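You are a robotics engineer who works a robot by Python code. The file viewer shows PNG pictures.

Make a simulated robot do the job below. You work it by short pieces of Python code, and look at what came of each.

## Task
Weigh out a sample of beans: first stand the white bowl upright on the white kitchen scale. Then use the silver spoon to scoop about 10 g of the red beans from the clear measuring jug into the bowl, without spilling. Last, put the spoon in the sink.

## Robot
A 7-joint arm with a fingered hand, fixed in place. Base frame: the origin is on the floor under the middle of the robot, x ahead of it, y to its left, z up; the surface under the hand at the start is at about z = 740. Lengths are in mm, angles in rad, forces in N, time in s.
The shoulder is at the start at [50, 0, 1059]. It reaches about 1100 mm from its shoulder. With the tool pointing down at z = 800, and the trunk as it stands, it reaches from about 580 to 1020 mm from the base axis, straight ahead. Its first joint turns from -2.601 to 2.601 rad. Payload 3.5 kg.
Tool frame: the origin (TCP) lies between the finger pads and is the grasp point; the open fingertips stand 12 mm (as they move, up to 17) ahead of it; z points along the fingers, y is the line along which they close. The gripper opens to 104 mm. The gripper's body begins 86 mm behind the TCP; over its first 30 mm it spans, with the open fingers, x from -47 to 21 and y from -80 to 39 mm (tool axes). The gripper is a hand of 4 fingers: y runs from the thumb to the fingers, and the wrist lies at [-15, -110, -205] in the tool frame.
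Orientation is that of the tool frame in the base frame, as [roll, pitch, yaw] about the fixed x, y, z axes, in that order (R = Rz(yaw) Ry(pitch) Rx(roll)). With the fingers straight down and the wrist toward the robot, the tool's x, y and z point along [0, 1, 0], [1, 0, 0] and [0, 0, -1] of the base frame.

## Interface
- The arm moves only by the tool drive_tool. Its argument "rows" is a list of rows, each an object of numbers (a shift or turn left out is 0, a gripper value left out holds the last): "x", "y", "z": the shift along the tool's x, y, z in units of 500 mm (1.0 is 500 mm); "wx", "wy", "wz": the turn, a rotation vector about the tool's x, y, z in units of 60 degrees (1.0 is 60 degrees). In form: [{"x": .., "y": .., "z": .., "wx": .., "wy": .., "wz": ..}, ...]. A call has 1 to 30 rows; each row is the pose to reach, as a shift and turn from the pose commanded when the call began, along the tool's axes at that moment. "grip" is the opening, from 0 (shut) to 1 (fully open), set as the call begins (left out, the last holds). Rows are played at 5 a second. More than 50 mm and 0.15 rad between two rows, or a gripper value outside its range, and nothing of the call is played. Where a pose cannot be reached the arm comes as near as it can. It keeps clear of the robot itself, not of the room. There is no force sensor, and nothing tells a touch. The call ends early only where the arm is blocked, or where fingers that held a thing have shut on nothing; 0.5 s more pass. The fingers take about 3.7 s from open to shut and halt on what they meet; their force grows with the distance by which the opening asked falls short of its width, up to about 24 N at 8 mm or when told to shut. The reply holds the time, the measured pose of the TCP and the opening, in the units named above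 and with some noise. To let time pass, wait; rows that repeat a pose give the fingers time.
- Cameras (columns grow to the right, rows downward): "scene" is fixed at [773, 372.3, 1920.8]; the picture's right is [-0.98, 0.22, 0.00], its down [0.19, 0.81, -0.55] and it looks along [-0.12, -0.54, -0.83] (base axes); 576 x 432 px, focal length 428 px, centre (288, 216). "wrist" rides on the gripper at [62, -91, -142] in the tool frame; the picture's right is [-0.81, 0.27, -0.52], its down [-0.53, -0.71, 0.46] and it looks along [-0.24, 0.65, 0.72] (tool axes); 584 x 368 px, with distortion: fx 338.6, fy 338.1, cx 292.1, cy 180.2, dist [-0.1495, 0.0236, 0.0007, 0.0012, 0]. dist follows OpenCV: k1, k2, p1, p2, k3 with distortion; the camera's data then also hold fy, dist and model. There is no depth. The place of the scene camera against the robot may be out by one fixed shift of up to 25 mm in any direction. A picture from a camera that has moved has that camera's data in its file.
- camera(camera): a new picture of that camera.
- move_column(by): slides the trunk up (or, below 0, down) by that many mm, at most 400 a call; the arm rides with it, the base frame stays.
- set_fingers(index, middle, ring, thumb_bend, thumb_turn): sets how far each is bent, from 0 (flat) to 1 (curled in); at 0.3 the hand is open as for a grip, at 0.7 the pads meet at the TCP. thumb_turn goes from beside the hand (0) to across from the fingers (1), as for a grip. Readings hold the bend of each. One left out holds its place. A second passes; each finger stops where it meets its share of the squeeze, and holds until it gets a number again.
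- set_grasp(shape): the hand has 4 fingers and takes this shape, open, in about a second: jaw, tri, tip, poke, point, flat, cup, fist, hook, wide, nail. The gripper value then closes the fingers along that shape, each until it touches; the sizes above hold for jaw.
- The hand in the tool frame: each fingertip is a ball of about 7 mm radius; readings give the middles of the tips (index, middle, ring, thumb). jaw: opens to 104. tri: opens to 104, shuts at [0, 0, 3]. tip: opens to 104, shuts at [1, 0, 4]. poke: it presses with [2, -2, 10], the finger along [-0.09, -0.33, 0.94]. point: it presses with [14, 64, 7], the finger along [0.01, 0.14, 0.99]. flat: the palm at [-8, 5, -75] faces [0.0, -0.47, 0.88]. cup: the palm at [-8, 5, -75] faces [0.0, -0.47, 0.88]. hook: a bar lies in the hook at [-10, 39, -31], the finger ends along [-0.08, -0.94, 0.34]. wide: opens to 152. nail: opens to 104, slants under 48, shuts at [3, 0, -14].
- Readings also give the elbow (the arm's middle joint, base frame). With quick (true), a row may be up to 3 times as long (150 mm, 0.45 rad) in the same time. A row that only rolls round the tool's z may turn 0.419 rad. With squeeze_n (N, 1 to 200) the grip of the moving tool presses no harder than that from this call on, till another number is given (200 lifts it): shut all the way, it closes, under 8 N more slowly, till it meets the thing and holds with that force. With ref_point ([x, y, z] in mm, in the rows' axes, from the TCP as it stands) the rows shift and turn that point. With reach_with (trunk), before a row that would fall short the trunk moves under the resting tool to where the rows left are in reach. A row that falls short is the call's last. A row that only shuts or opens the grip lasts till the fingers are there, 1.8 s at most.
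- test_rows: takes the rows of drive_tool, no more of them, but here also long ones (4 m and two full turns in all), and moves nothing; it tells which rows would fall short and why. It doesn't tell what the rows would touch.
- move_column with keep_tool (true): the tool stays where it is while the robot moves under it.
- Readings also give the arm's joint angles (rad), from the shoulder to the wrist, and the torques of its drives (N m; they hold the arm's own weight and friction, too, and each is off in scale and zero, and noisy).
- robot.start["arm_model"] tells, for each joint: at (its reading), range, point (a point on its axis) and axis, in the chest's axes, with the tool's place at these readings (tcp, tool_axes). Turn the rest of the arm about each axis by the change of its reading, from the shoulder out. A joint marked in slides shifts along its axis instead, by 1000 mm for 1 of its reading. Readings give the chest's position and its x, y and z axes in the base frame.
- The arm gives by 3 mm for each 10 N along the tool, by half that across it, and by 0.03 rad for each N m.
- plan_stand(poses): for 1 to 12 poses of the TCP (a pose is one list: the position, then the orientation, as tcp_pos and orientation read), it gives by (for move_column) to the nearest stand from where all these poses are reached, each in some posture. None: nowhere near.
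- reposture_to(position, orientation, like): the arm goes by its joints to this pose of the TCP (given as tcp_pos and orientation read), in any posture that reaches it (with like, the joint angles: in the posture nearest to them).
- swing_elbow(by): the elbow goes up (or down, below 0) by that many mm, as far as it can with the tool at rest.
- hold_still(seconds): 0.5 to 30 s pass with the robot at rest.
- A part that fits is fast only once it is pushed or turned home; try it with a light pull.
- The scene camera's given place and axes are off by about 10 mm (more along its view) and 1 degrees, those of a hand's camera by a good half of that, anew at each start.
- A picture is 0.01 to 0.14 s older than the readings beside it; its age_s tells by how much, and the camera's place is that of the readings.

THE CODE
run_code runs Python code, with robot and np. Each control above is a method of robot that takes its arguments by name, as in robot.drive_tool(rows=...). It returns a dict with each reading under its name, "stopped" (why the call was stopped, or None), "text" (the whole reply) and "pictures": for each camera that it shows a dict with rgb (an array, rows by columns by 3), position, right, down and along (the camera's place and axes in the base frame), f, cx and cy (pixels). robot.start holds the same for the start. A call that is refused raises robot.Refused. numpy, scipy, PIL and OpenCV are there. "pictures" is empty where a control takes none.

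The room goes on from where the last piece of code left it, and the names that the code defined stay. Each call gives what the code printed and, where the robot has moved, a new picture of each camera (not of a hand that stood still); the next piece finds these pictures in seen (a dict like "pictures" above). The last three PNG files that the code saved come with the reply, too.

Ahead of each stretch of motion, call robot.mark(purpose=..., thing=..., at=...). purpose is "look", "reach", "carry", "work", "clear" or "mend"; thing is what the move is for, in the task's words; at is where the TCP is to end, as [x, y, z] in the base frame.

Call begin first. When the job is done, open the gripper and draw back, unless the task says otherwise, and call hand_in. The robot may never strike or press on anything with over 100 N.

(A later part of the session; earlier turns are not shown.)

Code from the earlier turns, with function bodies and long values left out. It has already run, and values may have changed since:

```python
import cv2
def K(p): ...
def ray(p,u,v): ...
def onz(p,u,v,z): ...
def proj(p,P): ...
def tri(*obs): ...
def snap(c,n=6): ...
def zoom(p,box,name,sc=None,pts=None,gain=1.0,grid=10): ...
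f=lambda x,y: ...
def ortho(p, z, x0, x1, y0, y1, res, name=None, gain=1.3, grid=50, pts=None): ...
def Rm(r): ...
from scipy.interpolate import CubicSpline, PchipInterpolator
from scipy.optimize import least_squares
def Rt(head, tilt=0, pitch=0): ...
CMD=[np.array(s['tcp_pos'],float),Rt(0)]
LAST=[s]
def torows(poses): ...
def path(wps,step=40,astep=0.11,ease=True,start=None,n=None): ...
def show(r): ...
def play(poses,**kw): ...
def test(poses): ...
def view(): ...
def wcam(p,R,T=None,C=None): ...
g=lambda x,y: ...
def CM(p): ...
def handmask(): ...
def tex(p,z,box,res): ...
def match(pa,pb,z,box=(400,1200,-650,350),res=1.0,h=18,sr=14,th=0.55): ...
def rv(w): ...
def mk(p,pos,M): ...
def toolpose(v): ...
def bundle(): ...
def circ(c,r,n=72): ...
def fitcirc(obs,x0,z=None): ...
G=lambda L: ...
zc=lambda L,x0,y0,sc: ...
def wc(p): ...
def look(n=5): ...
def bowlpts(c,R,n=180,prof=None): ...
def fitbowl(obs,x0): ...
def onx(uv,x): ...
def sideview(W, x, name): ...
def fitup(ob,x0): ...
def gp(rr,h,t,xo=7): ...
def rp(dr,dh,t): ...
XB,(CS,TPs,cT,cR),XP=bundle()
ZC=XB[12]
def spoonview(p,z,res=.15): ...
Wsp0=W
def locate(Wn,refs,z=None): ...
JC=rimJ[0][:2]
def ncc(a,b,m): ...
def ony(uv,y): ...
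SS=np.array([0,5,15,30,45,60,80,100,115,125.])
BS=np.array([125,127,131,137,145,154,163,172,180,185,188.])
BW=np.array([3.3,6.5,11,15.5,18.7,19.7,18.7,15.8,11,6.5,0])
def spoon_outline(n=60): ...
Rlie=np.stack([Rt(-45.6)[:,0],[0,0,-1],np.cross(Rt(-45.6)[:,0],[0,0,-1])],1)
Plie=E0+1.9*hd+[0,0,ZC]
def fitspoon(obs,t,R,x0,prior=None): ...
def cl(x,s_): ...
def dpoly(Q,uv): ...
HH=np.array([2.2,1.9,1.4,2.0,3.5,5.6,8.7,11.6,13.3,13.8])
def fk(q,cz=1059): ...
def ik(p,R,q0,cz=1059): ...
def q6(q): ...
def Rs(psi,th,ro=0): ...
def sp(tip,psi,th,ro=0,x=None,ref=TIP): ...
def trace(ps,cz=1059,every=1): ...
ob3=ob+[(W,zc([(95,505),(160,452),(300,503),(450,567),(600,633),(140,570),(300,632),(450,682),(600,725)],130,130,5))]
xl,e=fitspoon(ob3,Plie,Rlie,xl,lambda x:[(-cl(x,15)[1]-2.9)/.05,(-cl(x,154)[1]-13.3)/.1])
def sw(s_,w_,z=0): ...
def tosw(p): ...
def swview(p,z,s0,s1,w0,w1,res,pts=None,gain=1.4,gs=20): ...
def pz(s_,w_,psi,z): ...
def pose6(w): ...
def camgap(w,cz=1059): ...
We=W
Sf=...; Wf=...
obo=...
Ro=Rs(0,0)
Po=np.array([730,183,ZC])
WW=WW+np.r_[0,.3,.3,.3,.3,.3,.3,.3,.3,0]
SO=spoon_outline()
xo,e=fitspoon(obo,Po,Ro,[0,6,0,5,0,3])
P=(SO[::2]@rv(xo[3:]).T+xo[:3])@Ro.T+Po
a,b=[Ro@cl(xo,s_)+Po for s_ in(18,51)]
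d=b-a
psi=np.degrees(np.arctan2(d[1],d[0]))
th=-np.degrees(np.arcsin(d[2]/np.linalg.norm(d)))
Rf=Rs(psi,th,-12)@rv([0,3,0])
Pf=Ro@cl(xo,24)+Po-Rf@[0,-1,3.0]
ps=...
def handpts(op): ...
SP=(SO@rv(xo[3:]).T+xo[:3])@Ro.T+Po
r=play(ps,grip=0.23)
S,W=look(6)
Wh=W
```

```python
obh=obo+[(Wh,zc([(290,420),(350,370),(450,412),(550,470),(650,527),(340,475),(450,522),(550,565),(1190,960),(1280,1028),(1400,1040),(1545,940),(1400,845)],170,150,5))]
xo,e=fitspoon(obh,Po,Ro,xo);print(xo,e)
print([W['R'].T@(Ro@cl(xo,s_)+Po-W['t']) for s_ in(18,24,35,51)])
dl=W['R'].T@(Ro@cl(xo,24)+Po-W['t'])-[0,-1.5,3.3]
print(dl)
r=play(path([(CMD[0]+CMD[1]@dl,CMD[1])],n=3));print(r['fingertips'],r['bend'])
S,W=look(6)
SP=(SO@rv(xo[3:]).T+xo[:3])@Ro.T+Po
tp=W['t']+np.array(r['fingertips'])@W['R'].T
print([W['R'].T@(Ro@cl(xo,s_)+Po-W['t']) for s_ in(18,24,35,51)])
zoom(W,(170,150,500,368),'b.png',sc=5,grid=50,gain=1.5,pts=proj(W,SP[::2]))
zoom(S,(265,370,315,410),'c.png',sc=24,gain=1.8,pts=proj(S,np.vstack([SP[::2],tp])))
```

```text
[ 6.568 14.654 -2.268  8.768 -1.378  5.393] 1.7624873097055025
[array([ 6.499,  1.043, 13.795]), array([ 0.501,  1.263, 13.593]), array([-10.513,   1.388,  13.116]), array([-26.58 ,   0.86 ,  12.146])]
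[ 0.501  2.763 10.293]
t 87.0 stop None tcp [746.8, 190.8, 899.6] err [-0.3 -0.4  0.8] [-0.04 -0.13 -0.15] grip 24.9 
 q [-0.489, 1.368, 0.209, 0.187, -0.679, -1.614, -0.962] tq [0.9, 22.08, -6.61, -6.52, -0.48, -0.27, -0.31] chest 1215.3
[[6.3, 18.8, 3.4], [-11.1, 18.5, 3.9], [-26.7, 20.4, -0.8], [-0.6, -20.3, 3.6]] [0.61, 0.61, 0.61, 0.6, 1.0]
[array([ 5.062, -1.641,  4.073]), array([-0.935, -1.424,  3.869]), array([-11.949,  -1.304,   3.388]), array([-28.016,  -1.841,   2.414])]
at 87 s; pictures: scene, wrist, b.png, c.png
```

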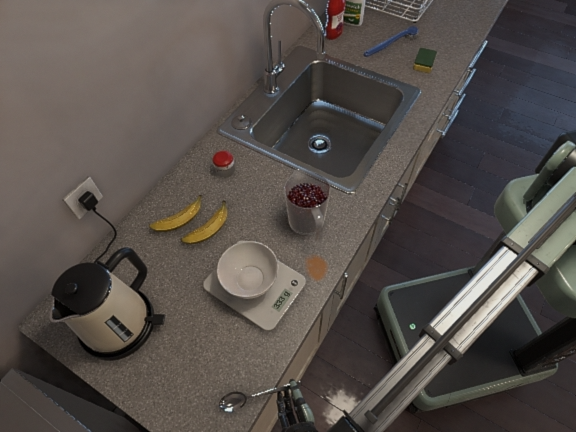

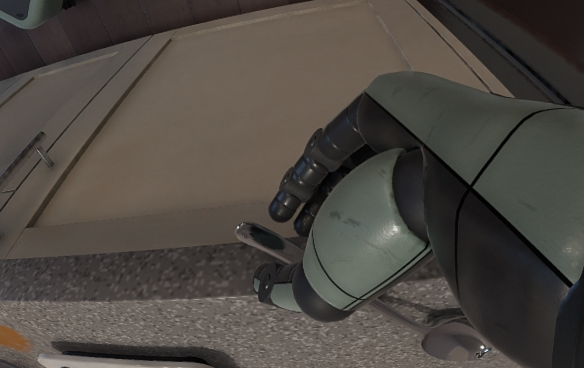

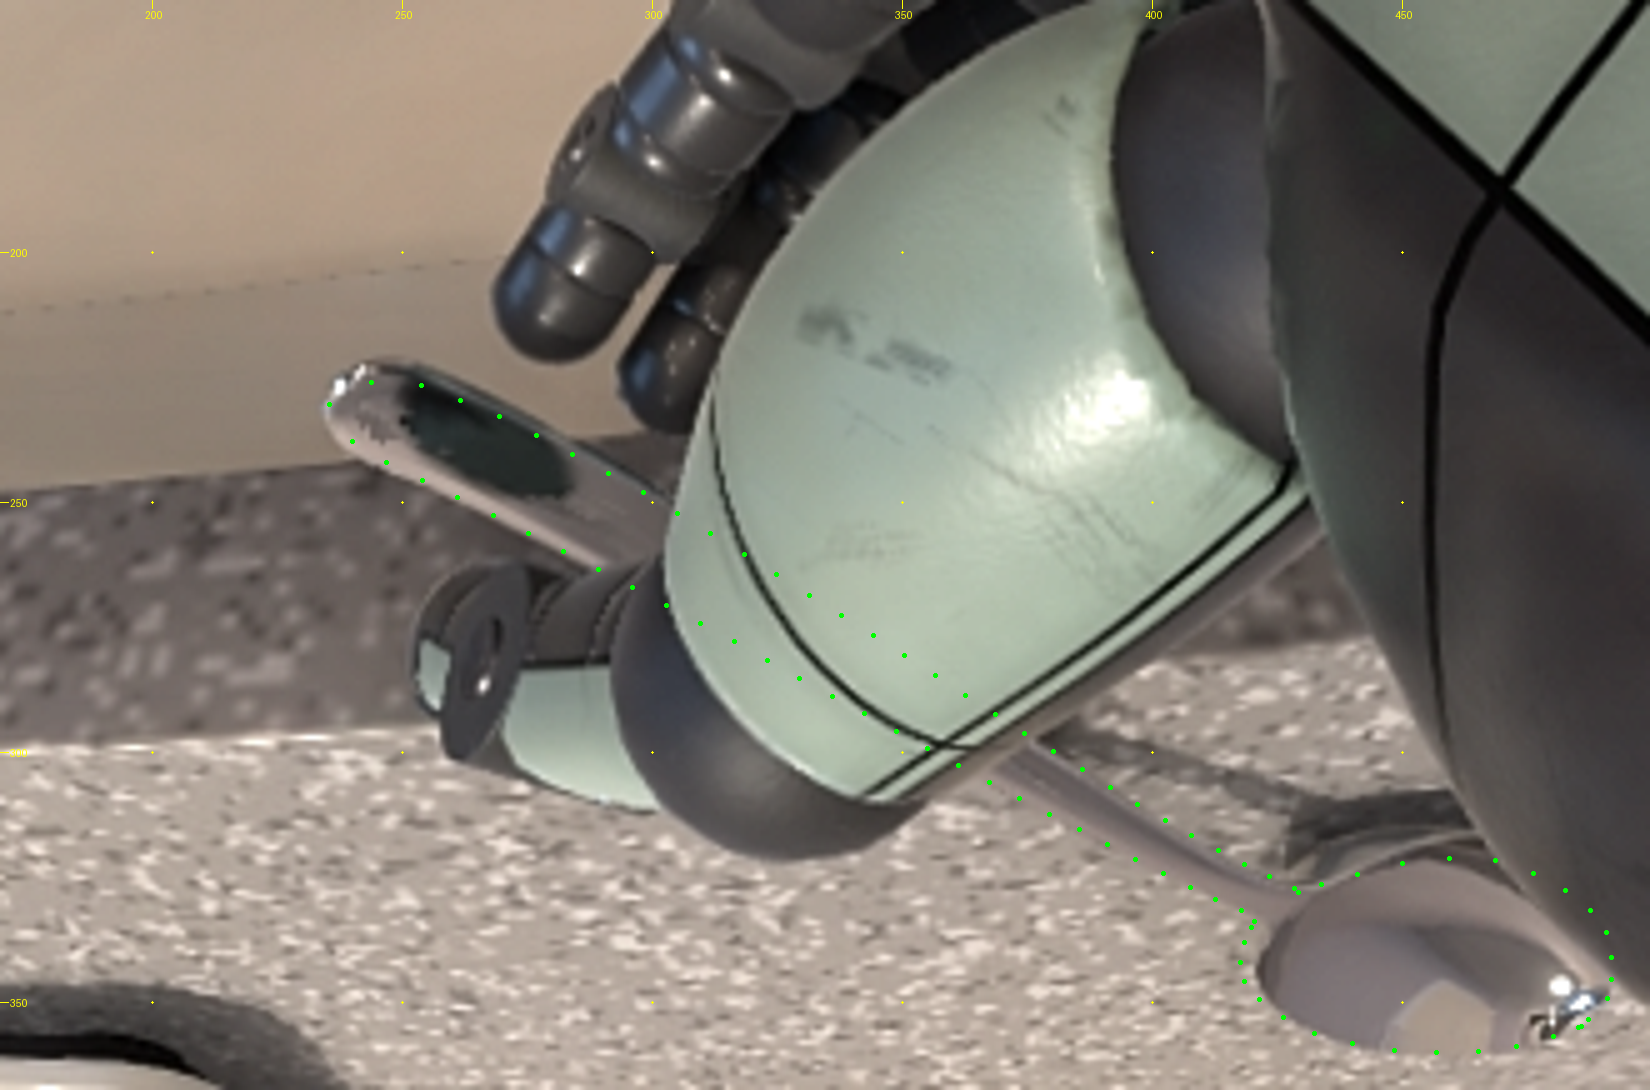

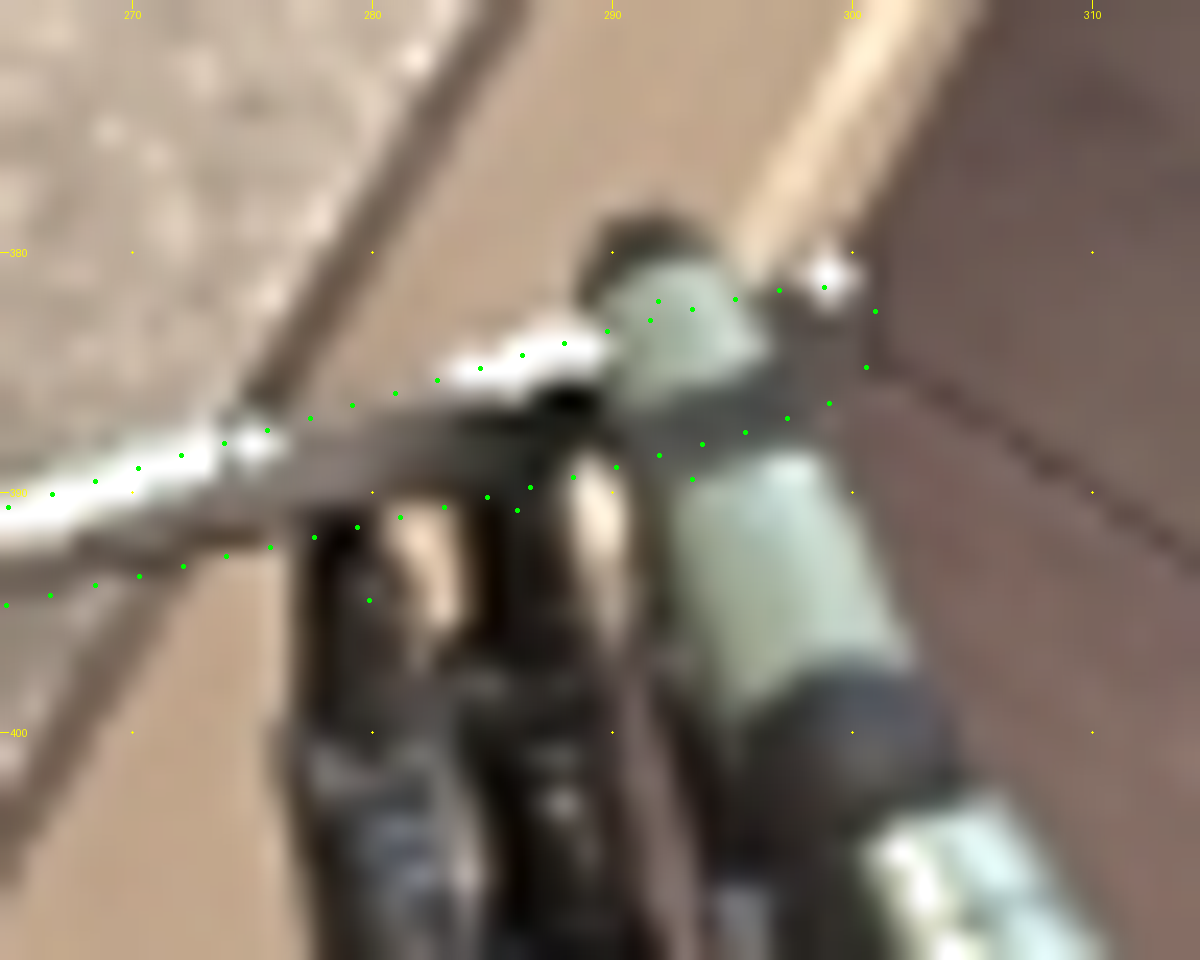

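```python
R=CMD[1]@rv([0,-2,0]);print((R.T@CMD[1])@[-28,-1.8,2.4-1.3])
w=(CMD[0]+CMD[1]@[0,0,1.3],R)
r=play([w]*7,grip=0.0,squeeze_n=14);print(r['fingertips'],r['bend'])
S,W=look(5)
zoom(W,(170,150,500,368),'b.png',sc=5,grid=50,gain=1.5,pts=proj(W,SP[::4]))
zoom(S,(205,370,305,425),'c.png',sc=14,gain=1.6,pts=proj(S,SP[::4]))
```

```text
[-27.945  -1.8     2.077]
t 89.0 stop None tcp [746.9, 189.3, 900.2] err [-0.2 -0.6  1.7] [-0.06 -0.04 -0.22] grip 0.0 
 q [-0.49, 1.365, 0.208, 0.183, -0.693, -1.593, -0.981] tq [0.36, 22.54, -6.52, -6.86, -0.61, -0.36, -0.24] chest 1215.3
[[4.7, 3.9, 4.5], [-11.0, 2.5, 3.2], [-28.0, 2.0, 0.6], [-0.3, -8.0, 1.9]] [0.7, 0.71, 0.71, 0.69, 1.0]
at 89 s; pictures: scene, wrist, b.png, c.png
```

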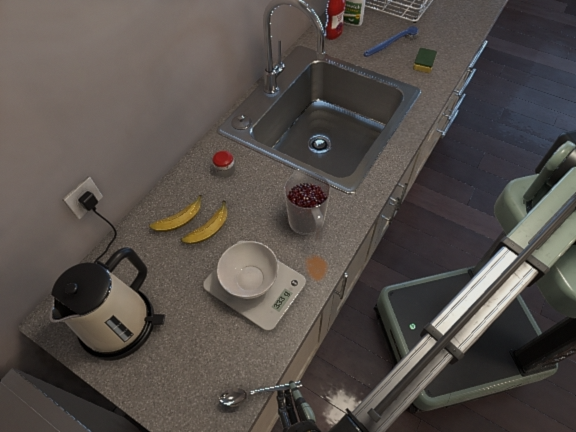

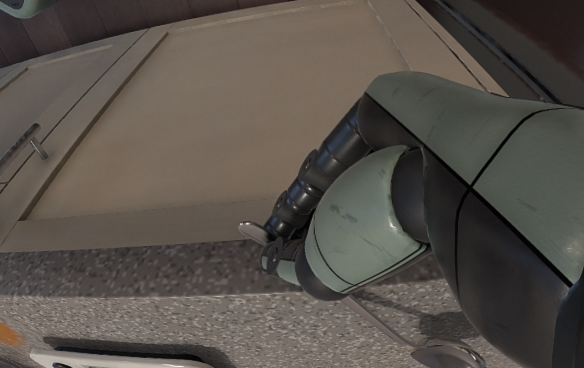

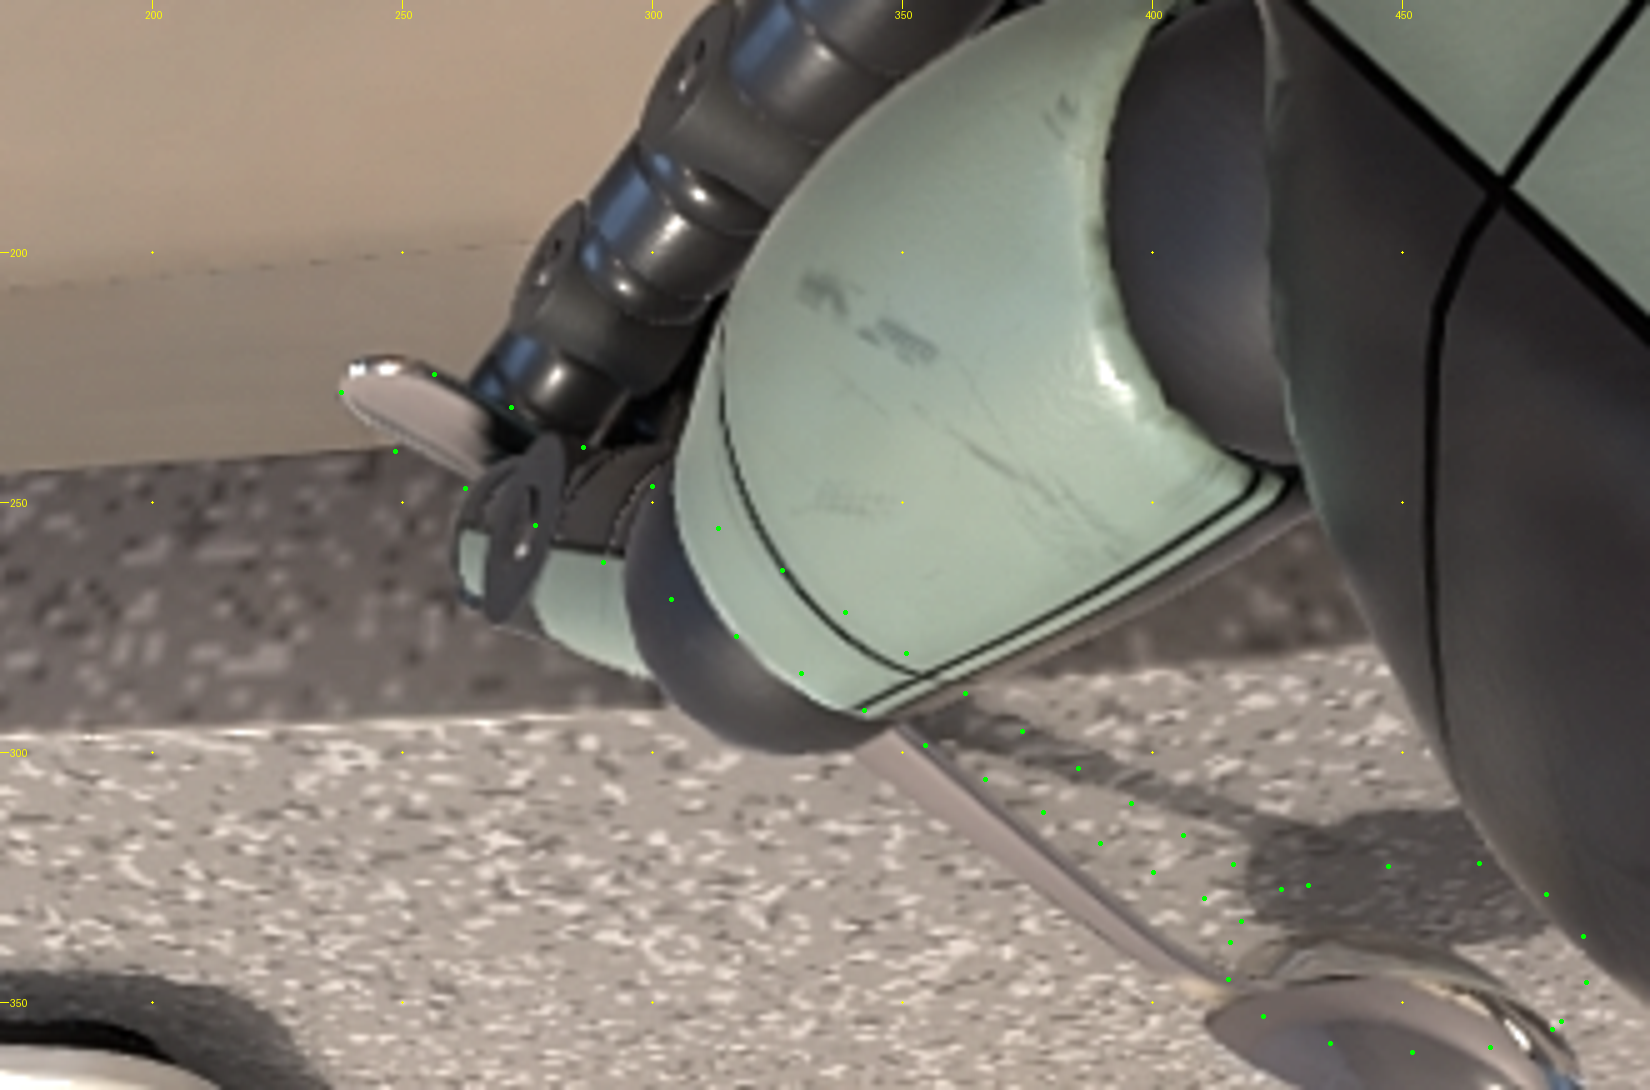

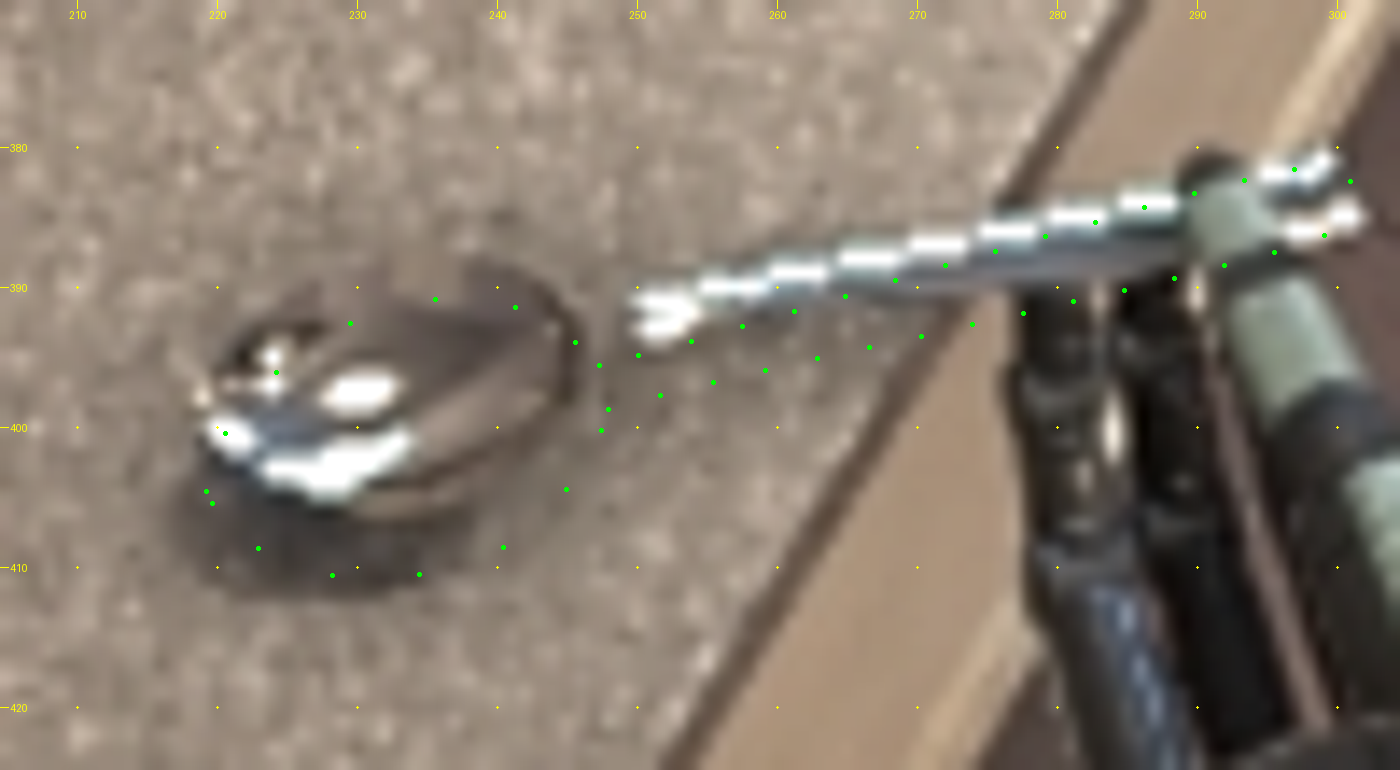

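```python
ob=[(W,zc([(338,385),(385,353),(450,382),(380,425),(470,475),(860,760),(905,725),(1000,865),(1030,835),(1150,975),(1170,950),(1205,1020),(1260,1075),(1290,945),(1380,932),(1480,968),(1560,1045)],170,150,5)),
 (S,zc([(1366,205),(1330,152),(1000,218),(1000,287),(800,260),(800,312),(1290,245),(195,400),(240,325),(380,265),(500,265),(540,440),(400,520),(280,492)],205,370,14))]
xf,e=fitspoon(ob,W['t'],W['R'],[24,0,3,0,0,2]);print(xf,e)
for s_ in(0,19,24,35,52,125,154,188):print(s_,cl(xf,s_))
P=(SO[::2]@rv(xf[3:]).T+xf[:3])@W['R'].T+W['t']
zoom(W,(170,150,500,368),'b.png',sc=5,grid=50,gain=1.5,pts=proj(W,P))
zoom(S,(205,370,305,425),'c.png',sc=14,gain=1.6,pts=proj(S,P))
Wgr=W;obgr=ob
```

```text
[24.139  3.043  6.844 10.106  0.569 -0.06 ] 2.0579922656774525
0 [24.135  0.877  6.458]
19 [5.137 1.51  6.76 ]
24 [0.137 1.314 6.774]
35 [-10.864   0.587   6.754]
52 [-27.867  -1.359   6.576]
125 [-100.881  -10.522    5.669]
154 [-129.88   -10.427    5.974]
188 [-163.878  -10.315    6.332]
at 89 s; pictures: b.png, c.png
```

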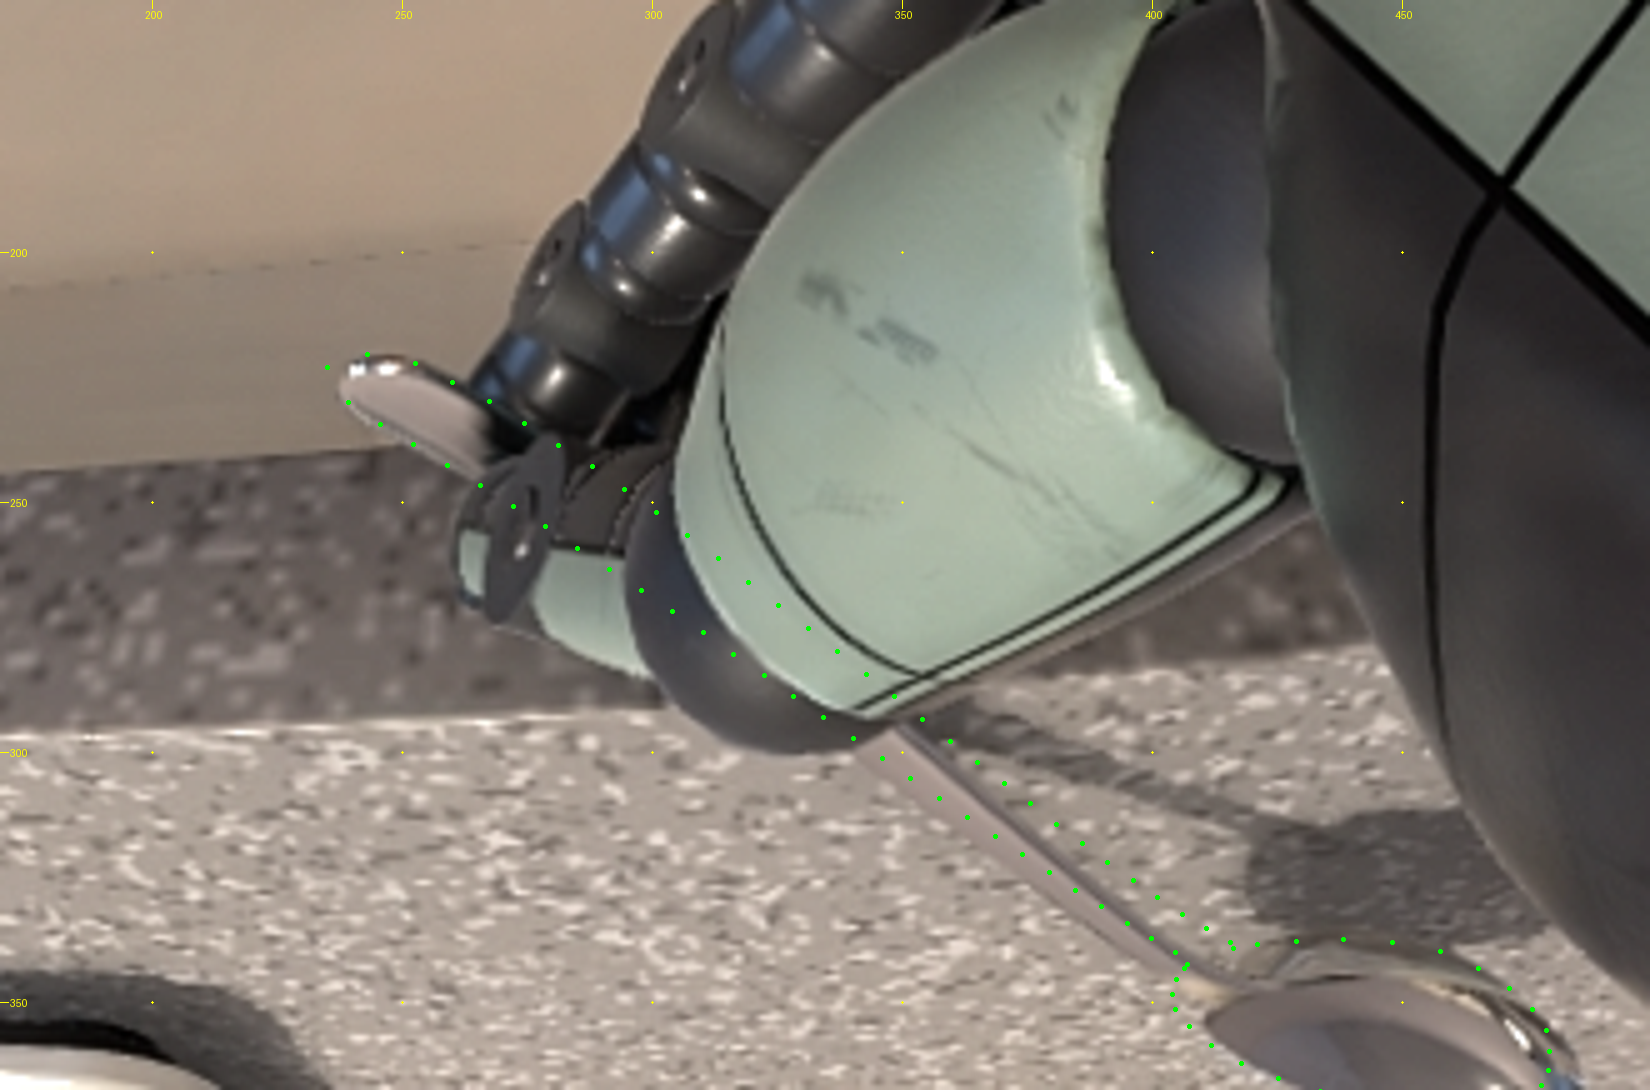

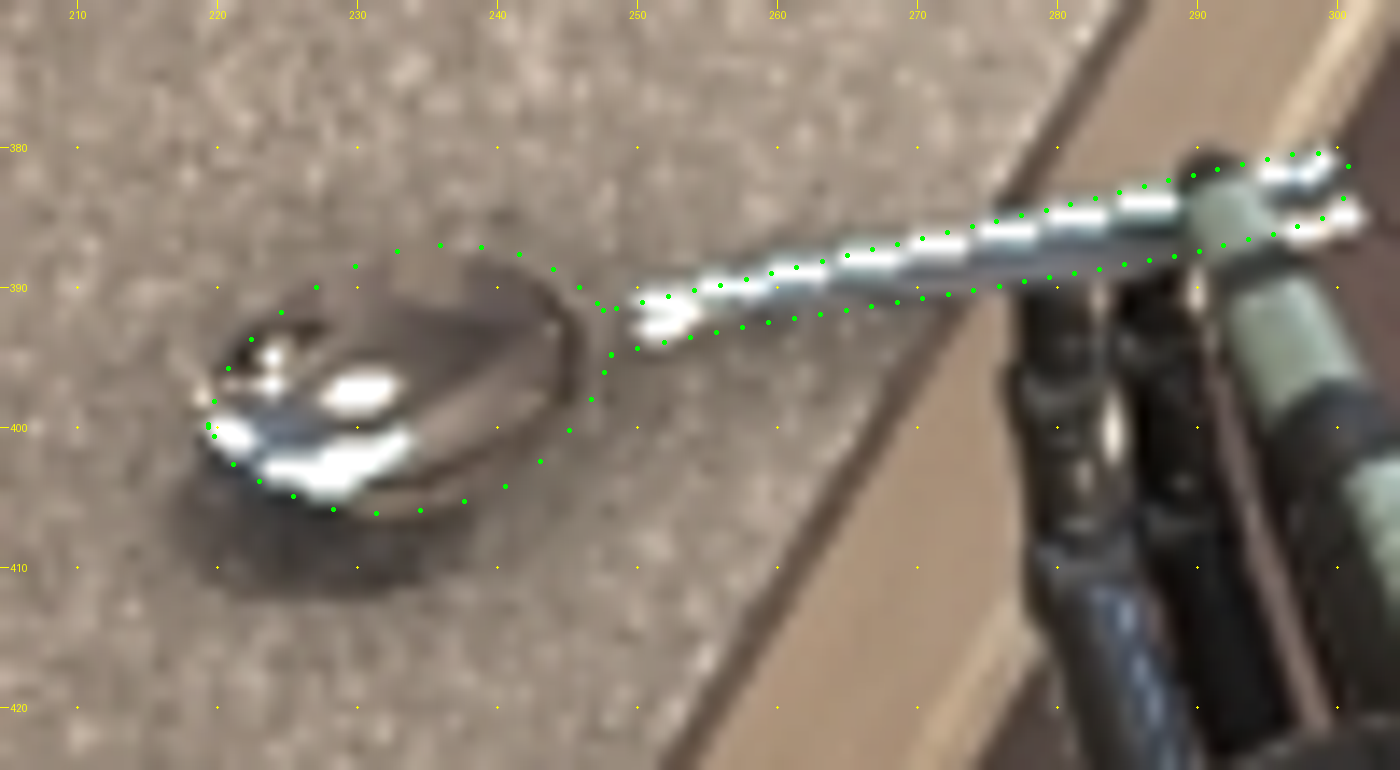

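```python
from scipy.spatial import ConvexHull
HK=np.array([0,15,35,60,85,110,125.])
sh0=np.r_[np.interp(HK,SS,HH), 14.5,12.5,13.6, 10.5, 1.0,1.0, 188]
def model(sh):
    s1=np.linspace(1.25,125,50);h=PchipInterpolator(HK,sh[:7])(s1);w=np.maximum(np.interp(s1,SS,WW)*sh[11]-1.25,.2)
    a=np.stack([-s1,-h,w],1);Hd=np.vstack([a,(a*[1,1,-1])[::-1]])
    s2=125+63*(1-np.cos(np.linspace(0,np.pi,22)))/2;w2=np.interp(s2,BS,BW)*sh[12];h2=np.interp(s2,[125,145,188],sh[7:10]);s2=125+(s2-125)*(sh[13]-125)/63
    B=[]
    for k in(1,.9,.75,.55,.3,0):
        for sg in(1,-1): B.append(np.stack([-(151+(s2-151)*k),-(sh[8]+(h2-sh[8])*k-sh[10]*(1-k*k)),sg*w2*k],1))
    return Hd,np.vstack(B)
def silres(p,L,Hd,B):
    Qh=proj(p,Hd);Qb=proj(p,B);Qb=Qb[ConvexHull(Qb).vertices];rad=1.25*p['f']/np.linalg.norm(Hd-p['position'],axis=1);o=[]
    ch=Qh.astype('f4');cb=Qb.astype('f4')
    for uv in L:
        u=np.array(uv);t=(float(u[0]),float(u[1]))
        d1=dpoly(Qh,u)*(-1 if cv2.pointPolygonTest(ch,t,False)>0 else 1)-rad[np.linalg.norm(Qh-u,axis=1).argmin()]
        d2=dpoly(Qb,u)*(-1 if cv2.pointPolygonTest(cb,t,False)>0 else 1)
        o.append(min(d1,d2)/(.7 if 'dist' in p else .45))
    return o
oblie=[(Wsp0,zc([(38,178),(95,128),(200,188),(350,283),(520,368),(700,462),(100,265),(250,350),(400,420),(550,480),(740,560),(1104,770),(1150,880),(1240,972),(1360,1007),(1460,965),(1468,890),(1410,800),(1290,675)],150,150,5)),
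 (CS[2],zc([(57,130),(100,88),(250,270),(400,445),(550,628),(620,712),(150,258),(300,420),(450,580),(590,742),(597,860),(640,1000),(740,1085),(870,1122),(950,1080),(965,980),(915,850),(830,765),(720,738)],10,190,8)),
 (CS['s'],zc([(275,1030),(800,192),(857,275),(830,380),(735,455),(615,370),(690,250)],260,275,13))]
sets=[(oblie,Plie,Rlie,np.zeros(6)),(ob3,Plie,Rlie,xl),(obh,Po,Ro,xo),(obgr,Wgr['t'],Wgr['R'],np.array([24,0,4,5,0,2.]))]
nv=sum(len(a[0]) for a in sets)
def jres(x,parts=False):
    sh=x[:14];Hd,B=model(sh);o=[(sh-sh0)/np.r_[1,.05,1,1.5,1.5,2,2,2,2,.05,2,.08,.05,2]];k=14+6*len(sets)
    for i,(obs,t,R,_) in enumerate(sets):
        y=x[14+6*i:20+6*i];M=R@rv(y[3:]);c=R@y[:3]+t
        for p,L in obs:
            dd=x[k:k+3];k+=3;o.append(np.r_[silres(p,L,Hd@M.T+c+dd,B@M.T+c+dd),dd/(.3 if p is Wgr else .8)])
        if i<3: o.append([((B@M.T+c)[:,2].min()-ZC)/.7])
        if i<2: o.append([((Hd@M.T+c)[:,2].min()-1.25-ZC)/.7])
        if i==3: o.append([((rv(y[3:])@[-24,-np.interp(24,HK,sh[:7]),0]+y[:3])[1]+2)/.7])
    return o if parts else np.concatenate(o)
x0=np.r_[sh0,np.concatenate([a[3] for a in sets]),np.zeros(3*nv)]
so=least_squares(jres,x0,loss='soft_l1',x_scale='jac',max_nfev=30);x=so.x;SH=x[:14];print(SH);print(x[14:38].reshape(4,6));print([round(float(np.sqrt(np.mean(np.square(e)))),1) for e in jres(x,True)])
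xf=x[32:38];HD,BD=model(SH);SM=np.vstack([HD[::2],BD[:44]])
for s_ in(0,24,35,52,125):print(s_,rv(xf[3:])@[-s_,-np.interp(s_,HK,SH[:7]),0]+xf[:3])
TIP=np.array([-SH[13],-SH[9],0]);print(rv(xf[3:])@TIP+xf[:3])
P=(SM@rv(xf[3:]).T+xf[:3])@W['R'].T+W['t']
zoom(W,(170,150,500,368),'b.png',sc=5,grid=50,gain=1.5,pts=proj(W,P))
```

```text
[  3.192   1.395   2.094   7.41   11.823  16.438  13.49   16.653  13.031  13.599  13.73    1.012   0.995 191.469]
[[  1.622  -0.07   -0.445   0.654   0.679   0.16 ]
 [ 10.424  -2.054   2.995 -17.158  -8.36   -1.574]
 [  7.033  13.176  -2.237  11.161  -0.881   5.013]
 [ 24.04   -0.061   0.828   2.821   0.544   0.293]]
[1.1, 0.9, 1.1, 0.6, 0.3, 0.3, 1.8, 1.1, 0.9, 1.0, 1.2, 0.1, 0.9, 1.3, 0.9, 1.3, 1.6, 1.4, 1.0, 1.4, 0.1]
0 [24.055 -3.249  0.671]
24 [ 0.05  -1.896  0.969]
35 [-10.948  -2.339   1.053]
52 [-27.929  -6.04    1.034]
125 [-100.887  -14.202    1.334]
[-167.351  -14.666    1.951]
at 89 s; pictures: b.png
```

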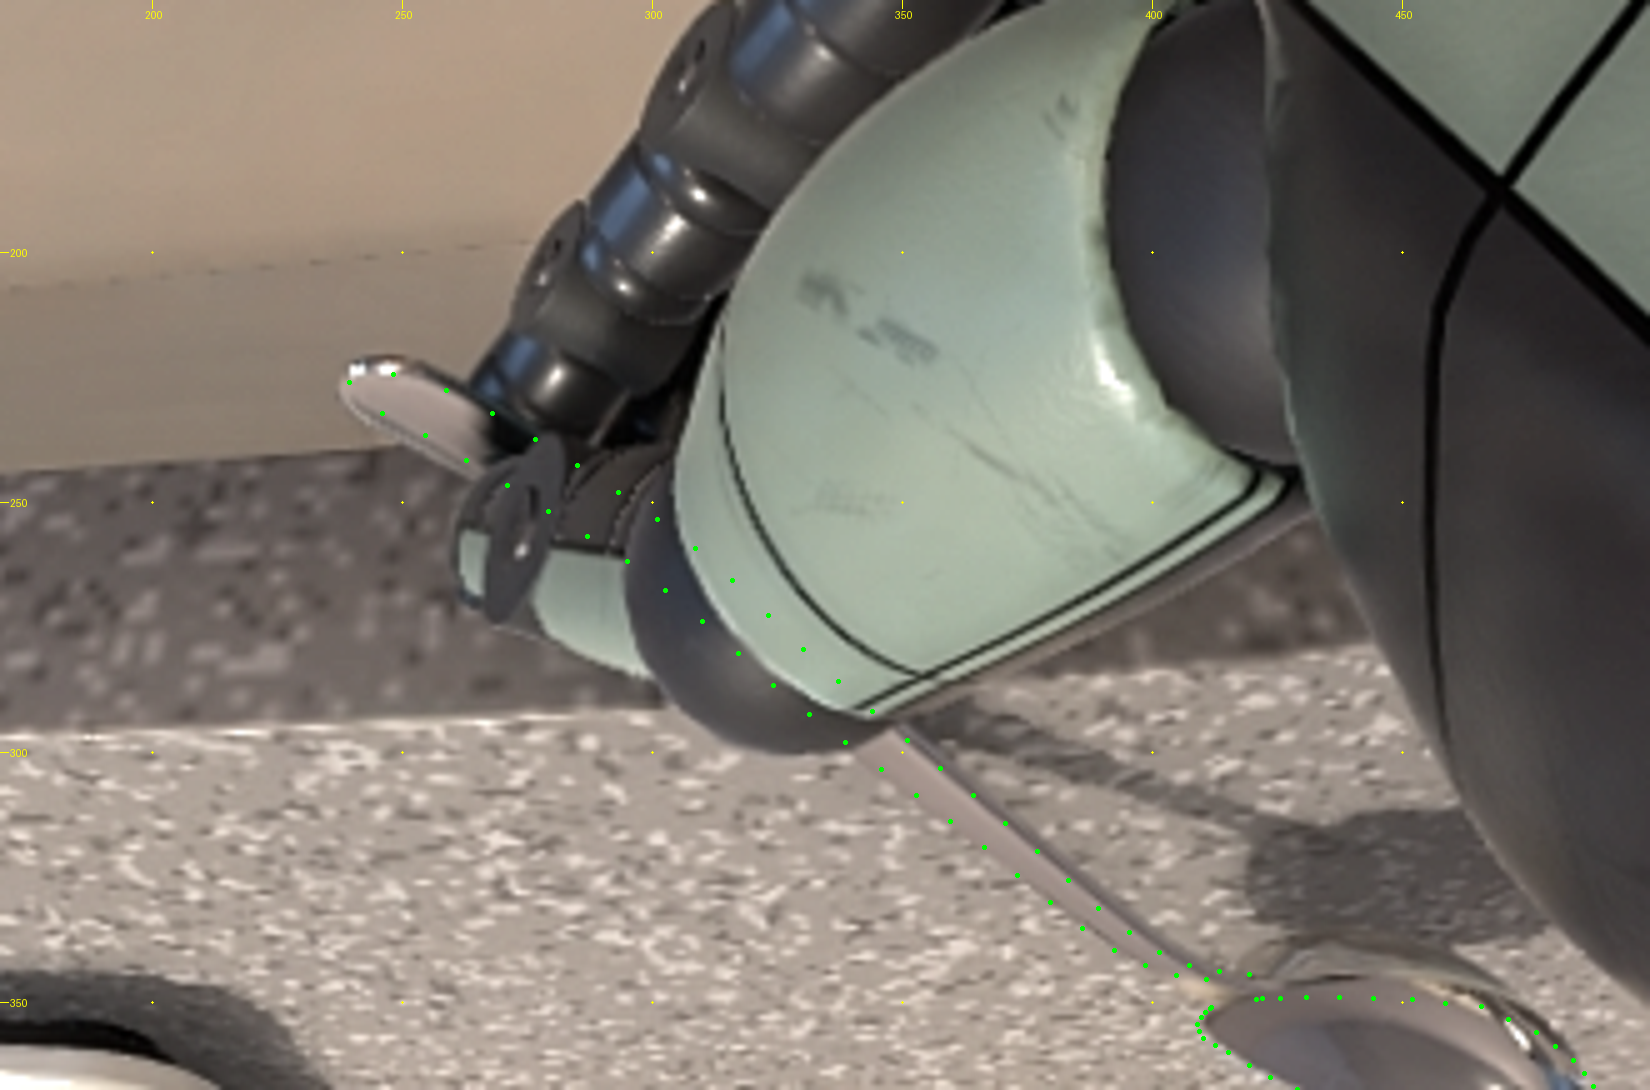

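```python
TIP=np.array([-190,-13.6,0]);CZ=1215
def edgefit(S,c0,rr,z):
    # bright rim ring in the scene picture
    gr=S['rgb'].astype('f4').mean(2);best=None
    for dx in np.arange(-14,14,.5):
        for dy in np.arange(-14,14,.5):
            v=[]
            for q in(rr-1.5,rr+3):
                uv=proj(S,circ([c0[0]+dx,c0[1]+dy,z],q,60)).astype('f4');v.append(cv2.remap(gr,uv[:,:1].copy(),uv[:,1:].copy(),cv2.INTER_LINEAR).mean())
            if best is None or v[0]-v[1]>best[0]:best=(v[0]-v[1],c0[0]+dx,c0[1]+dy)
    return np.array(best[1:])
BC=edgefit(S,[790,-82],74.3,996.5);print('bowl',BC)
PSI=24;dj=np.array([np.cos(np.radians(PSI)),np.sin(np.radians(PSI))])
H0=handpts(-3);SPT=np.vstack([np.c_[HD,np.full(len(HD),1.25)],np.c_[BD,np.zeros(len(BD))]])
def allpts(w):
    a=np.c_[SPT[:,:3]@rv(xf[3:]).T+xf[:3],SPT[:,3]];o=[]
    for b in(a,H0): o.append(np.c_[b[:,:3]@w[1].T+w[0],b[:,3]])
    return o
def dprof(Q,c,prof):
    rz=np.c_[np.linalg.norm(Q[:,:2]-c,axis=1),Q[:,2]];A=np.vstack([np.linspace(prof[i],prof[i+1],40) for i in range(len(prof)-1)])
    return (np.linalg.norm(rz[:,None]-A,axis=2).min(1)-Q[:,3]).min()
JP=np.array([(51,911),(54.5,985),(58,1053.5)]);BP=np.array([(0,940),(34,941),(50,951),(58.5,960),(64,970),(68,980),(72.5,995)],float)
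def clear(w):
    a,b=allpts(w);hj=np.linspace([*(JC+58*np.array([-.13,.99])),1045],[*(JC+100*np.array([-.13,.99])),1040],6);ab=np.vstack([a,b])
    return [round(v) for v in(dprof(a[:100],JC,JP)-1,dprof(a[100:],JC,JP)-1,dprof(b,JC,JP)-1,(np.linalg.norm(ab[:,None,:3]-hj,axis=2).min(1)-ab[:,3]).min()-12,dprof(a,BC,BP)-1,dprof(b,BC,BP)-1,camgap(w,CZ))]
def jt(u,z,th,v=0,psi=None): return sp([*(JC+u*dj+v*np.array([-dj[1],dj[0]])),z],psi or PSI,th,0,xf,TIP)
def report(ps,every=1):
    q=q6(LAST[0]['joint angles']);o=[]
    for w in ps: q=ik(*w,q,CZ);o.append(q)
    for i in list(range(len(ps)))[::-1][::every][::-1]: print(i,(ps[i][1]@(rv(xf[3:])@TIP+xf[:3])+ps[i][0]).round(),o[i].round(2),clear(ps[i]))
go=path([(CMD[0]+[-3,3,35],CMD[1]),sp([885,170,1035],10,-5,-6,xf,TIP),sp([770,-30,1095],20,12,0,xf,TIP),jt(15,1095,42,25),jt(-13,1060,57),jt(-14,1030,58)],step=30,astep=.1)
report(go,2);test(go)
sc=[jt(*a) for a in[(-12,1015,58),(3,993,55),(22,986,48),(38,988,41),(44,1000,35),(45,1015,28),(46,1035,18),(47,1060,6),(55,1085,-2)]]
report(go[::3]+sc,1)
test(go[::2]+sc)
```

```text
bowl [789.5 -83.5]
0 [908. 191. 951.] [-0.5   1.37  0.39 -0.7  -1.6  -0.98] [386, 429, 386, 361, 201, 208, 64]
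2 [902. 194. 995.] [-0.5   1.43  0.37 -0.71 -1.64 -1.06] [377, 424, 377, 340, 193, 192, 59]
4 [ 887.  172. 1032.] [-0.47  1.47  0.33 -0.75 -1.65 -1.23] [331, 391, 334, 289, 159, 156, 56]
6 [ 869.  139. 1053.] [-0.44  1.51  0.29 -0.78 -1.66 -1.35] [285, 351, 287, 241, 131, 127, 55]
8 [ 847.   97. 1067.] [-0.39  1.53  0.25 -0.81 -1.66 -1.48] [231, 303, 233, 189, 107, 104, 56]
10 [ 822.   51. 1078.] [-0.33  1.55  0.21 -0.84 -1.65 -1.61] [177, 251, 178, 136, 85, 95, 61]
12 [ 794.    5. 1087.] [-0.27  1.58  0.17 -0.87 -1.63 -1.74] [130, 200, 126, 90, 83, 107, 67]
14 [ 763.  -39. 1095.] [-0.2   1.61  0.14 -0.9  -1.62 -1.89] [100, 152, 91, 66, 93, 133, 74]
16 [ 719.  -89. 1099.] [-0.12  1.65  0.1  -0.94 -1.65 -2.08] [93, 100, 81, 66, 101, 178, 81]
18 [ 668. -140. 1104.] [-0.03  1.69  0.07 -0.98 -1.65 -2.28] [81, 61, 92, 65, 123, 236, 89]
20 [ 624. -184. 1103.] [ 0.05  1.71  0.04 -1.03 -1.64 -2.47] [87, 48, 111, 50, 160, 283, 95]
22 [ 603. -215. 1088.] [ 0.1   1.7   0.05 -1.1  -1.64 -2.6 ] [79, 47, 117, 42, 179, 296, 98]
24 [ 592. -240. 1061.] [ 0.12  1.64  0.07 -1.21 -1.66 -2.72] [61, 30, 111, 47, 189, 274, 100]
26 [ 590. -241. 1030.] [ 0.12  1.57  0.07 -1.22 -1.65 -2.68] [31, 10, 87, 44, 183, 249, 100]
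would fall short: row 5, 6, 7, 8, 9, 10, 11, 12, 13, 14, 15, 16, 17, 18, 19, 20, 21, 22, 23, 24, 25, 26, 27 (row 5: the arm would meet the robot's body; short by 8.0 mm and 0.017 rad; another posture of the arm reaches the last pose; with reach_with the robot looks for a place from which the rows are in reach)
fingertips at the last pose, as now bent (base frame): [[495.0, -288.0, 1167.0], [504.0, -284.0, 1154.0], [511.0, -276.0, 1140.0], [506.0, -282.0, 1169.0]]
0 [908. 191. 951.] [-0.5   1.37  0.39 -0.7  -1.6  -0.98] [386, 429, 386, 361, 201, 208, 64]
1 [ 895.  185. 1016.] [-0.49  1.45  0.35 -0.73 -1.65 -1.14] [356, 409, 357, 315, 177, 174, 57]
2 [ 869.  139. 1053.] [-0.44  1.51  0.29 -0.78 -1.66 -1.35] [285, 351, 287, 241, 131, 127, 55]
3 [ 835.   74. 1073.] [-0.36  1.54  0.23 -0.82 -1.66 -1.54] [204, 277, 205, 162, 94, 97, 58]
4 [ 794.    5. 1087.] [-0.27  1.58  0.17 -0.87 -1.63 -1.74] [130, 200, 126, 90, 83, 107, 67]
5 [ 743.  -64. 1097.] [-0.16  1.62  0.12 -0.92 -1.63 -1.98] [94, 126, 83, 65, 96, 153, 77]
6 [ 668. -140. 1104.] [-0.03  1.69  0.07 -0.98 -1.65 -2.28] [81, 61, 92, 65, 123, 236, 89]
7 [ 610. -201. 1098.] [ 0.08  1.71  0.04 -1.06 -1.63 -2.54] [86, 48, 117, 46, 173, 296, 97]
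8 [ 592. -240. 1061.] [ 0.12  1.64  0.07 -1.21 -1.66 -2.72] [61, 30, 111, 47, 189, 274, 100]
9 [ 592. -240. 1015.] [ 0.11  1.54  0.07 -1.22 -1.64 -2.65] [18, 10, 74, 45, 179, 237, 99]
10 [ 606. -234.  993.] [ 0.11  1.49  0.08 -1.19 -1.61 -2.56] [15, 22, 47, 43, 163, 218, 98]
11 [ 623. -227.  986.] [ 0.11  1.48  0.08 -1.12 -1.55 -2.45] [10, 30, 28, 40, 145, 213, 97]
12 [ 638. -220.  988.] [ 0.12  1.47  0.07 -1.07 -1.49 -2.36] [8, 14, 16, 36, 130, 213, 96]
13 [ 643. -218. 1000.] [ 0.13  1.48  0.06 -1.02 -1.43 -2.3 ] [9, 9, 17, 31, 124, 221, 96]
14 [ 644. -217. 1015.] [ 0.16  1.49  0.04 -0.97 -1.36 -2.24] [9, 9, 22, 27, 124, 231, 96]
15 [ 645. -217. 1035.] [ 0.19  1.49  0.02 -0.9  -1.24 -2.14] [10, 9, 27, 24, 128, 240, 97]
16 [ 646. -216. 1060.] [ 0.23  1.49 -0.   -0.82 -1.08 -2.03] [13, 10, 27, 28, 137, 239, 99]
17 [ 653. -213. 1085.] [ 0.24  1.5  -0.01 -0.78 -1.   -1.96] [22, 27, 18, 40, 144, 229, 99]
would fall short: row 3, 4, 5, 6, 7, 8, 9, 10, 11, 12, 13, 14, 15, 16, 17, 18, 19, 20, 21, 22, 23 (row 3: the arm would meet the robot's body; short by 9.0 mm and 0.017 rad; the last pose is in reach with the trunk moved by -150.0 mm; with reach_with the robot looks for a place from which the rows are in reach)
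fingertips at the last pose, as now bent (base frame): [[499.0, -286.0, 1062.0], [514.0, -280.0, 1064.0], [528.0, -269.0, 1065.0], [503.0, -283.0, 1074.0]]
at 89 s; pictures: scene, wrist
```

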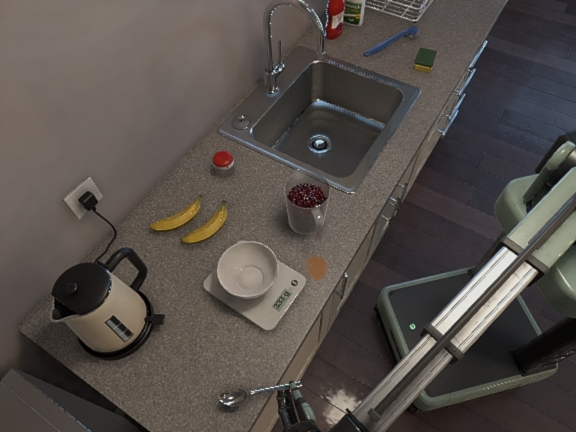

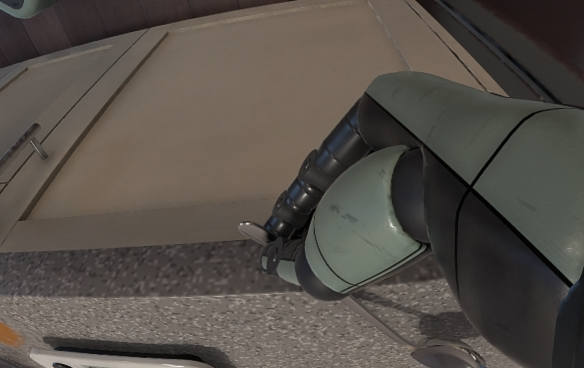

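```python
PSI=14;dj=np.array([np.cos(np.radians(PSI)),np.sin(np.radians(PSI))])
go=path([(CMD[0]+[-4,3,32],Rs(7,-11,-11)@rv(xf[3:]).T),sp([868,190,1040],19,-8,-8,xf,TIP),sp([765,-20,1098],22,10,0,xf,TIP),jt(18,1095,42,30),jt(-11,1060,57),jt(-12,1030,57)],step=30,astep=.1)
report(go,3);test(go)
SC=[(-10,1015,57),(4,994,54),(22,986,47),(37,988,40),(43,1000,33.5),(45,1015,26.5),(46,1035,16),(46,1060,4),(48,1080,-2)]
sc=[jt(*a) for a in SC]
report(go[::6]+sc,1)
test(go[::2]+sc)
```

```text
1 [903. 208. 973.] [-0.5   1.4   0.36 -0.7  -1.54 -1.05] [384, 436, 385, 354, 206, 204, 67]
4 [ 872.  193. 1036.] [-0.48  1.47  0.28 -0.75 -1.5  -1.29] [325, 396, 329, 282, 160, 155, 67]
7 [ 841.  133. 1064.] [-0.42  1.52  0.23 -0.78 -1.54 -1.47] [250, 327, 254, 205, 121, 115, 65]
10 [ 808.   59. 1081.] [-0.33  1.56  0.18 -0.83 -1.57 -1.64] [169, 248, 170, 126, 90, 98, 68]
13 [ 768.  -15. 1097.] [-0.23  1.59  0.13 -0.88 -1.57 -1.82] [108, 172, 102, 69, 92, 125, 74]
16 [ 705.  -95. 1103.] [-0.12  1.66  0.1  -0.93 -1.7  -2.09] [97, 93, 87, 75, 106, 193, 79]
19 [ 632. -172. 1104.] [-0.01  1.71  0.07 -1.03 -1.8  -2.36] [87, 50, 114, 52, 152, 268, 87]
22 [ 602. -228. 1074.] [ 0.08  1.66  0.09 -1.16 -1.84 -2.57] [71, 44, 112, 41, 180, 269, 94]
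25 [ 591. -238. 1030.] [ 0.08  1.57  0.1  -1.2  -1.83 -2.59] [30, 12, 85, 38, 180, 230, 95]
every row is in reach
fingertips at the last pose, as now bent (base frame): [[488.0, -269.0, 1165.0], [497.0, -266.0, 1152.0], [506.0, -260.0, 1138.0], [500.0, -264.0, 1167.0]]
0 [907. 196. 951.] [-0.5   1.37  0.38 -0.7  -1.58 -1.  ] [386, 432, 386, 361, 205, 208, 65]
1 [ 851.  156. 1057.] [-0.44  1.5   0.25 -0.77 -1.53 -1.41] [276, 352, 281, 231, 132, 128, 66]
2 [ 783.    9. 1091.] [-0.26  1.58  0.15 -0.86 -1.57 -1.76] [123, 196, 120, 83, 87, 111, 72]
3 [ 653. -148. 1106.] [-0.04  1.7   0.08 -0.99 -1.78 -2.27] [85, 59, 105, 61, 134, 248, 85]
4 [ 592. -238. 1044.] [ 0.08  1.6   0.1  -1.2  -1.84 -2.61] [44, 19, 96, 39, 183, 241, 95]
5 [ 593. -238. 1015.] [ 0.08  1.54  0.1  -1.19 -1.82 -2.56] [18, 11, 72, 38, 176, 218, 94]
6 [ 607. -235.  994.] [ 0.08  1.5   0.11 -1.15 -1.79 -2.47] [15, 22, 47, 38, 162, 199, 92]
7 [ 624. -230.  986.] [ 0.08  1.48  0.1  -1.09 -1.72 -2.35] [8, 30, 28, 38, 146, 194, 89]
8 [ 639. -227.  988.] [ 0.09  1.47  0.1  -1.04 -1.66 -2.25] [5, 15, 18, 37, 132, 195, 88]
9 [ 645. -225. 1000.] [ 0.1   1.48  0.08 -1.   -1.59 -2.17] [5, 10, 19, 32, 127, 204, 87]
10 [ 647. -225. 1015.] [ 0.11  1.49  0.07 -0.96 -1.52 -2.09] [7, 9, 23, 28, 127, 214, 87]
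11 [ 648. -224. 1035.] [ 0.13  1.49  0.04 -0.91 -1.4  -1.97] [7, 9, 27, 26, 131, 223, 88]
12 [ 648. -224. 1060.] [ 0.16  1.48  0.02 -0.87 -1.24 -1.82] [10, 11, 28, 30, 141, 224, 91]
13 [ 650. -224. 1080.] [ 0.17  1.49  0.01 -0.85 -1.18 -1.76] [18, 26, 24, 39, 149, 220, 92]
every row is in reach
fingertips at the last pose, as now bent (base frame): [[486.0, -269.0, 1057.0], [501.0, -265.0, 1059.0], [516.0, -257.0, 1060.0], [490.0, -267.0, 1069.0]]
at 89 s; pictures: scene, wrist
```

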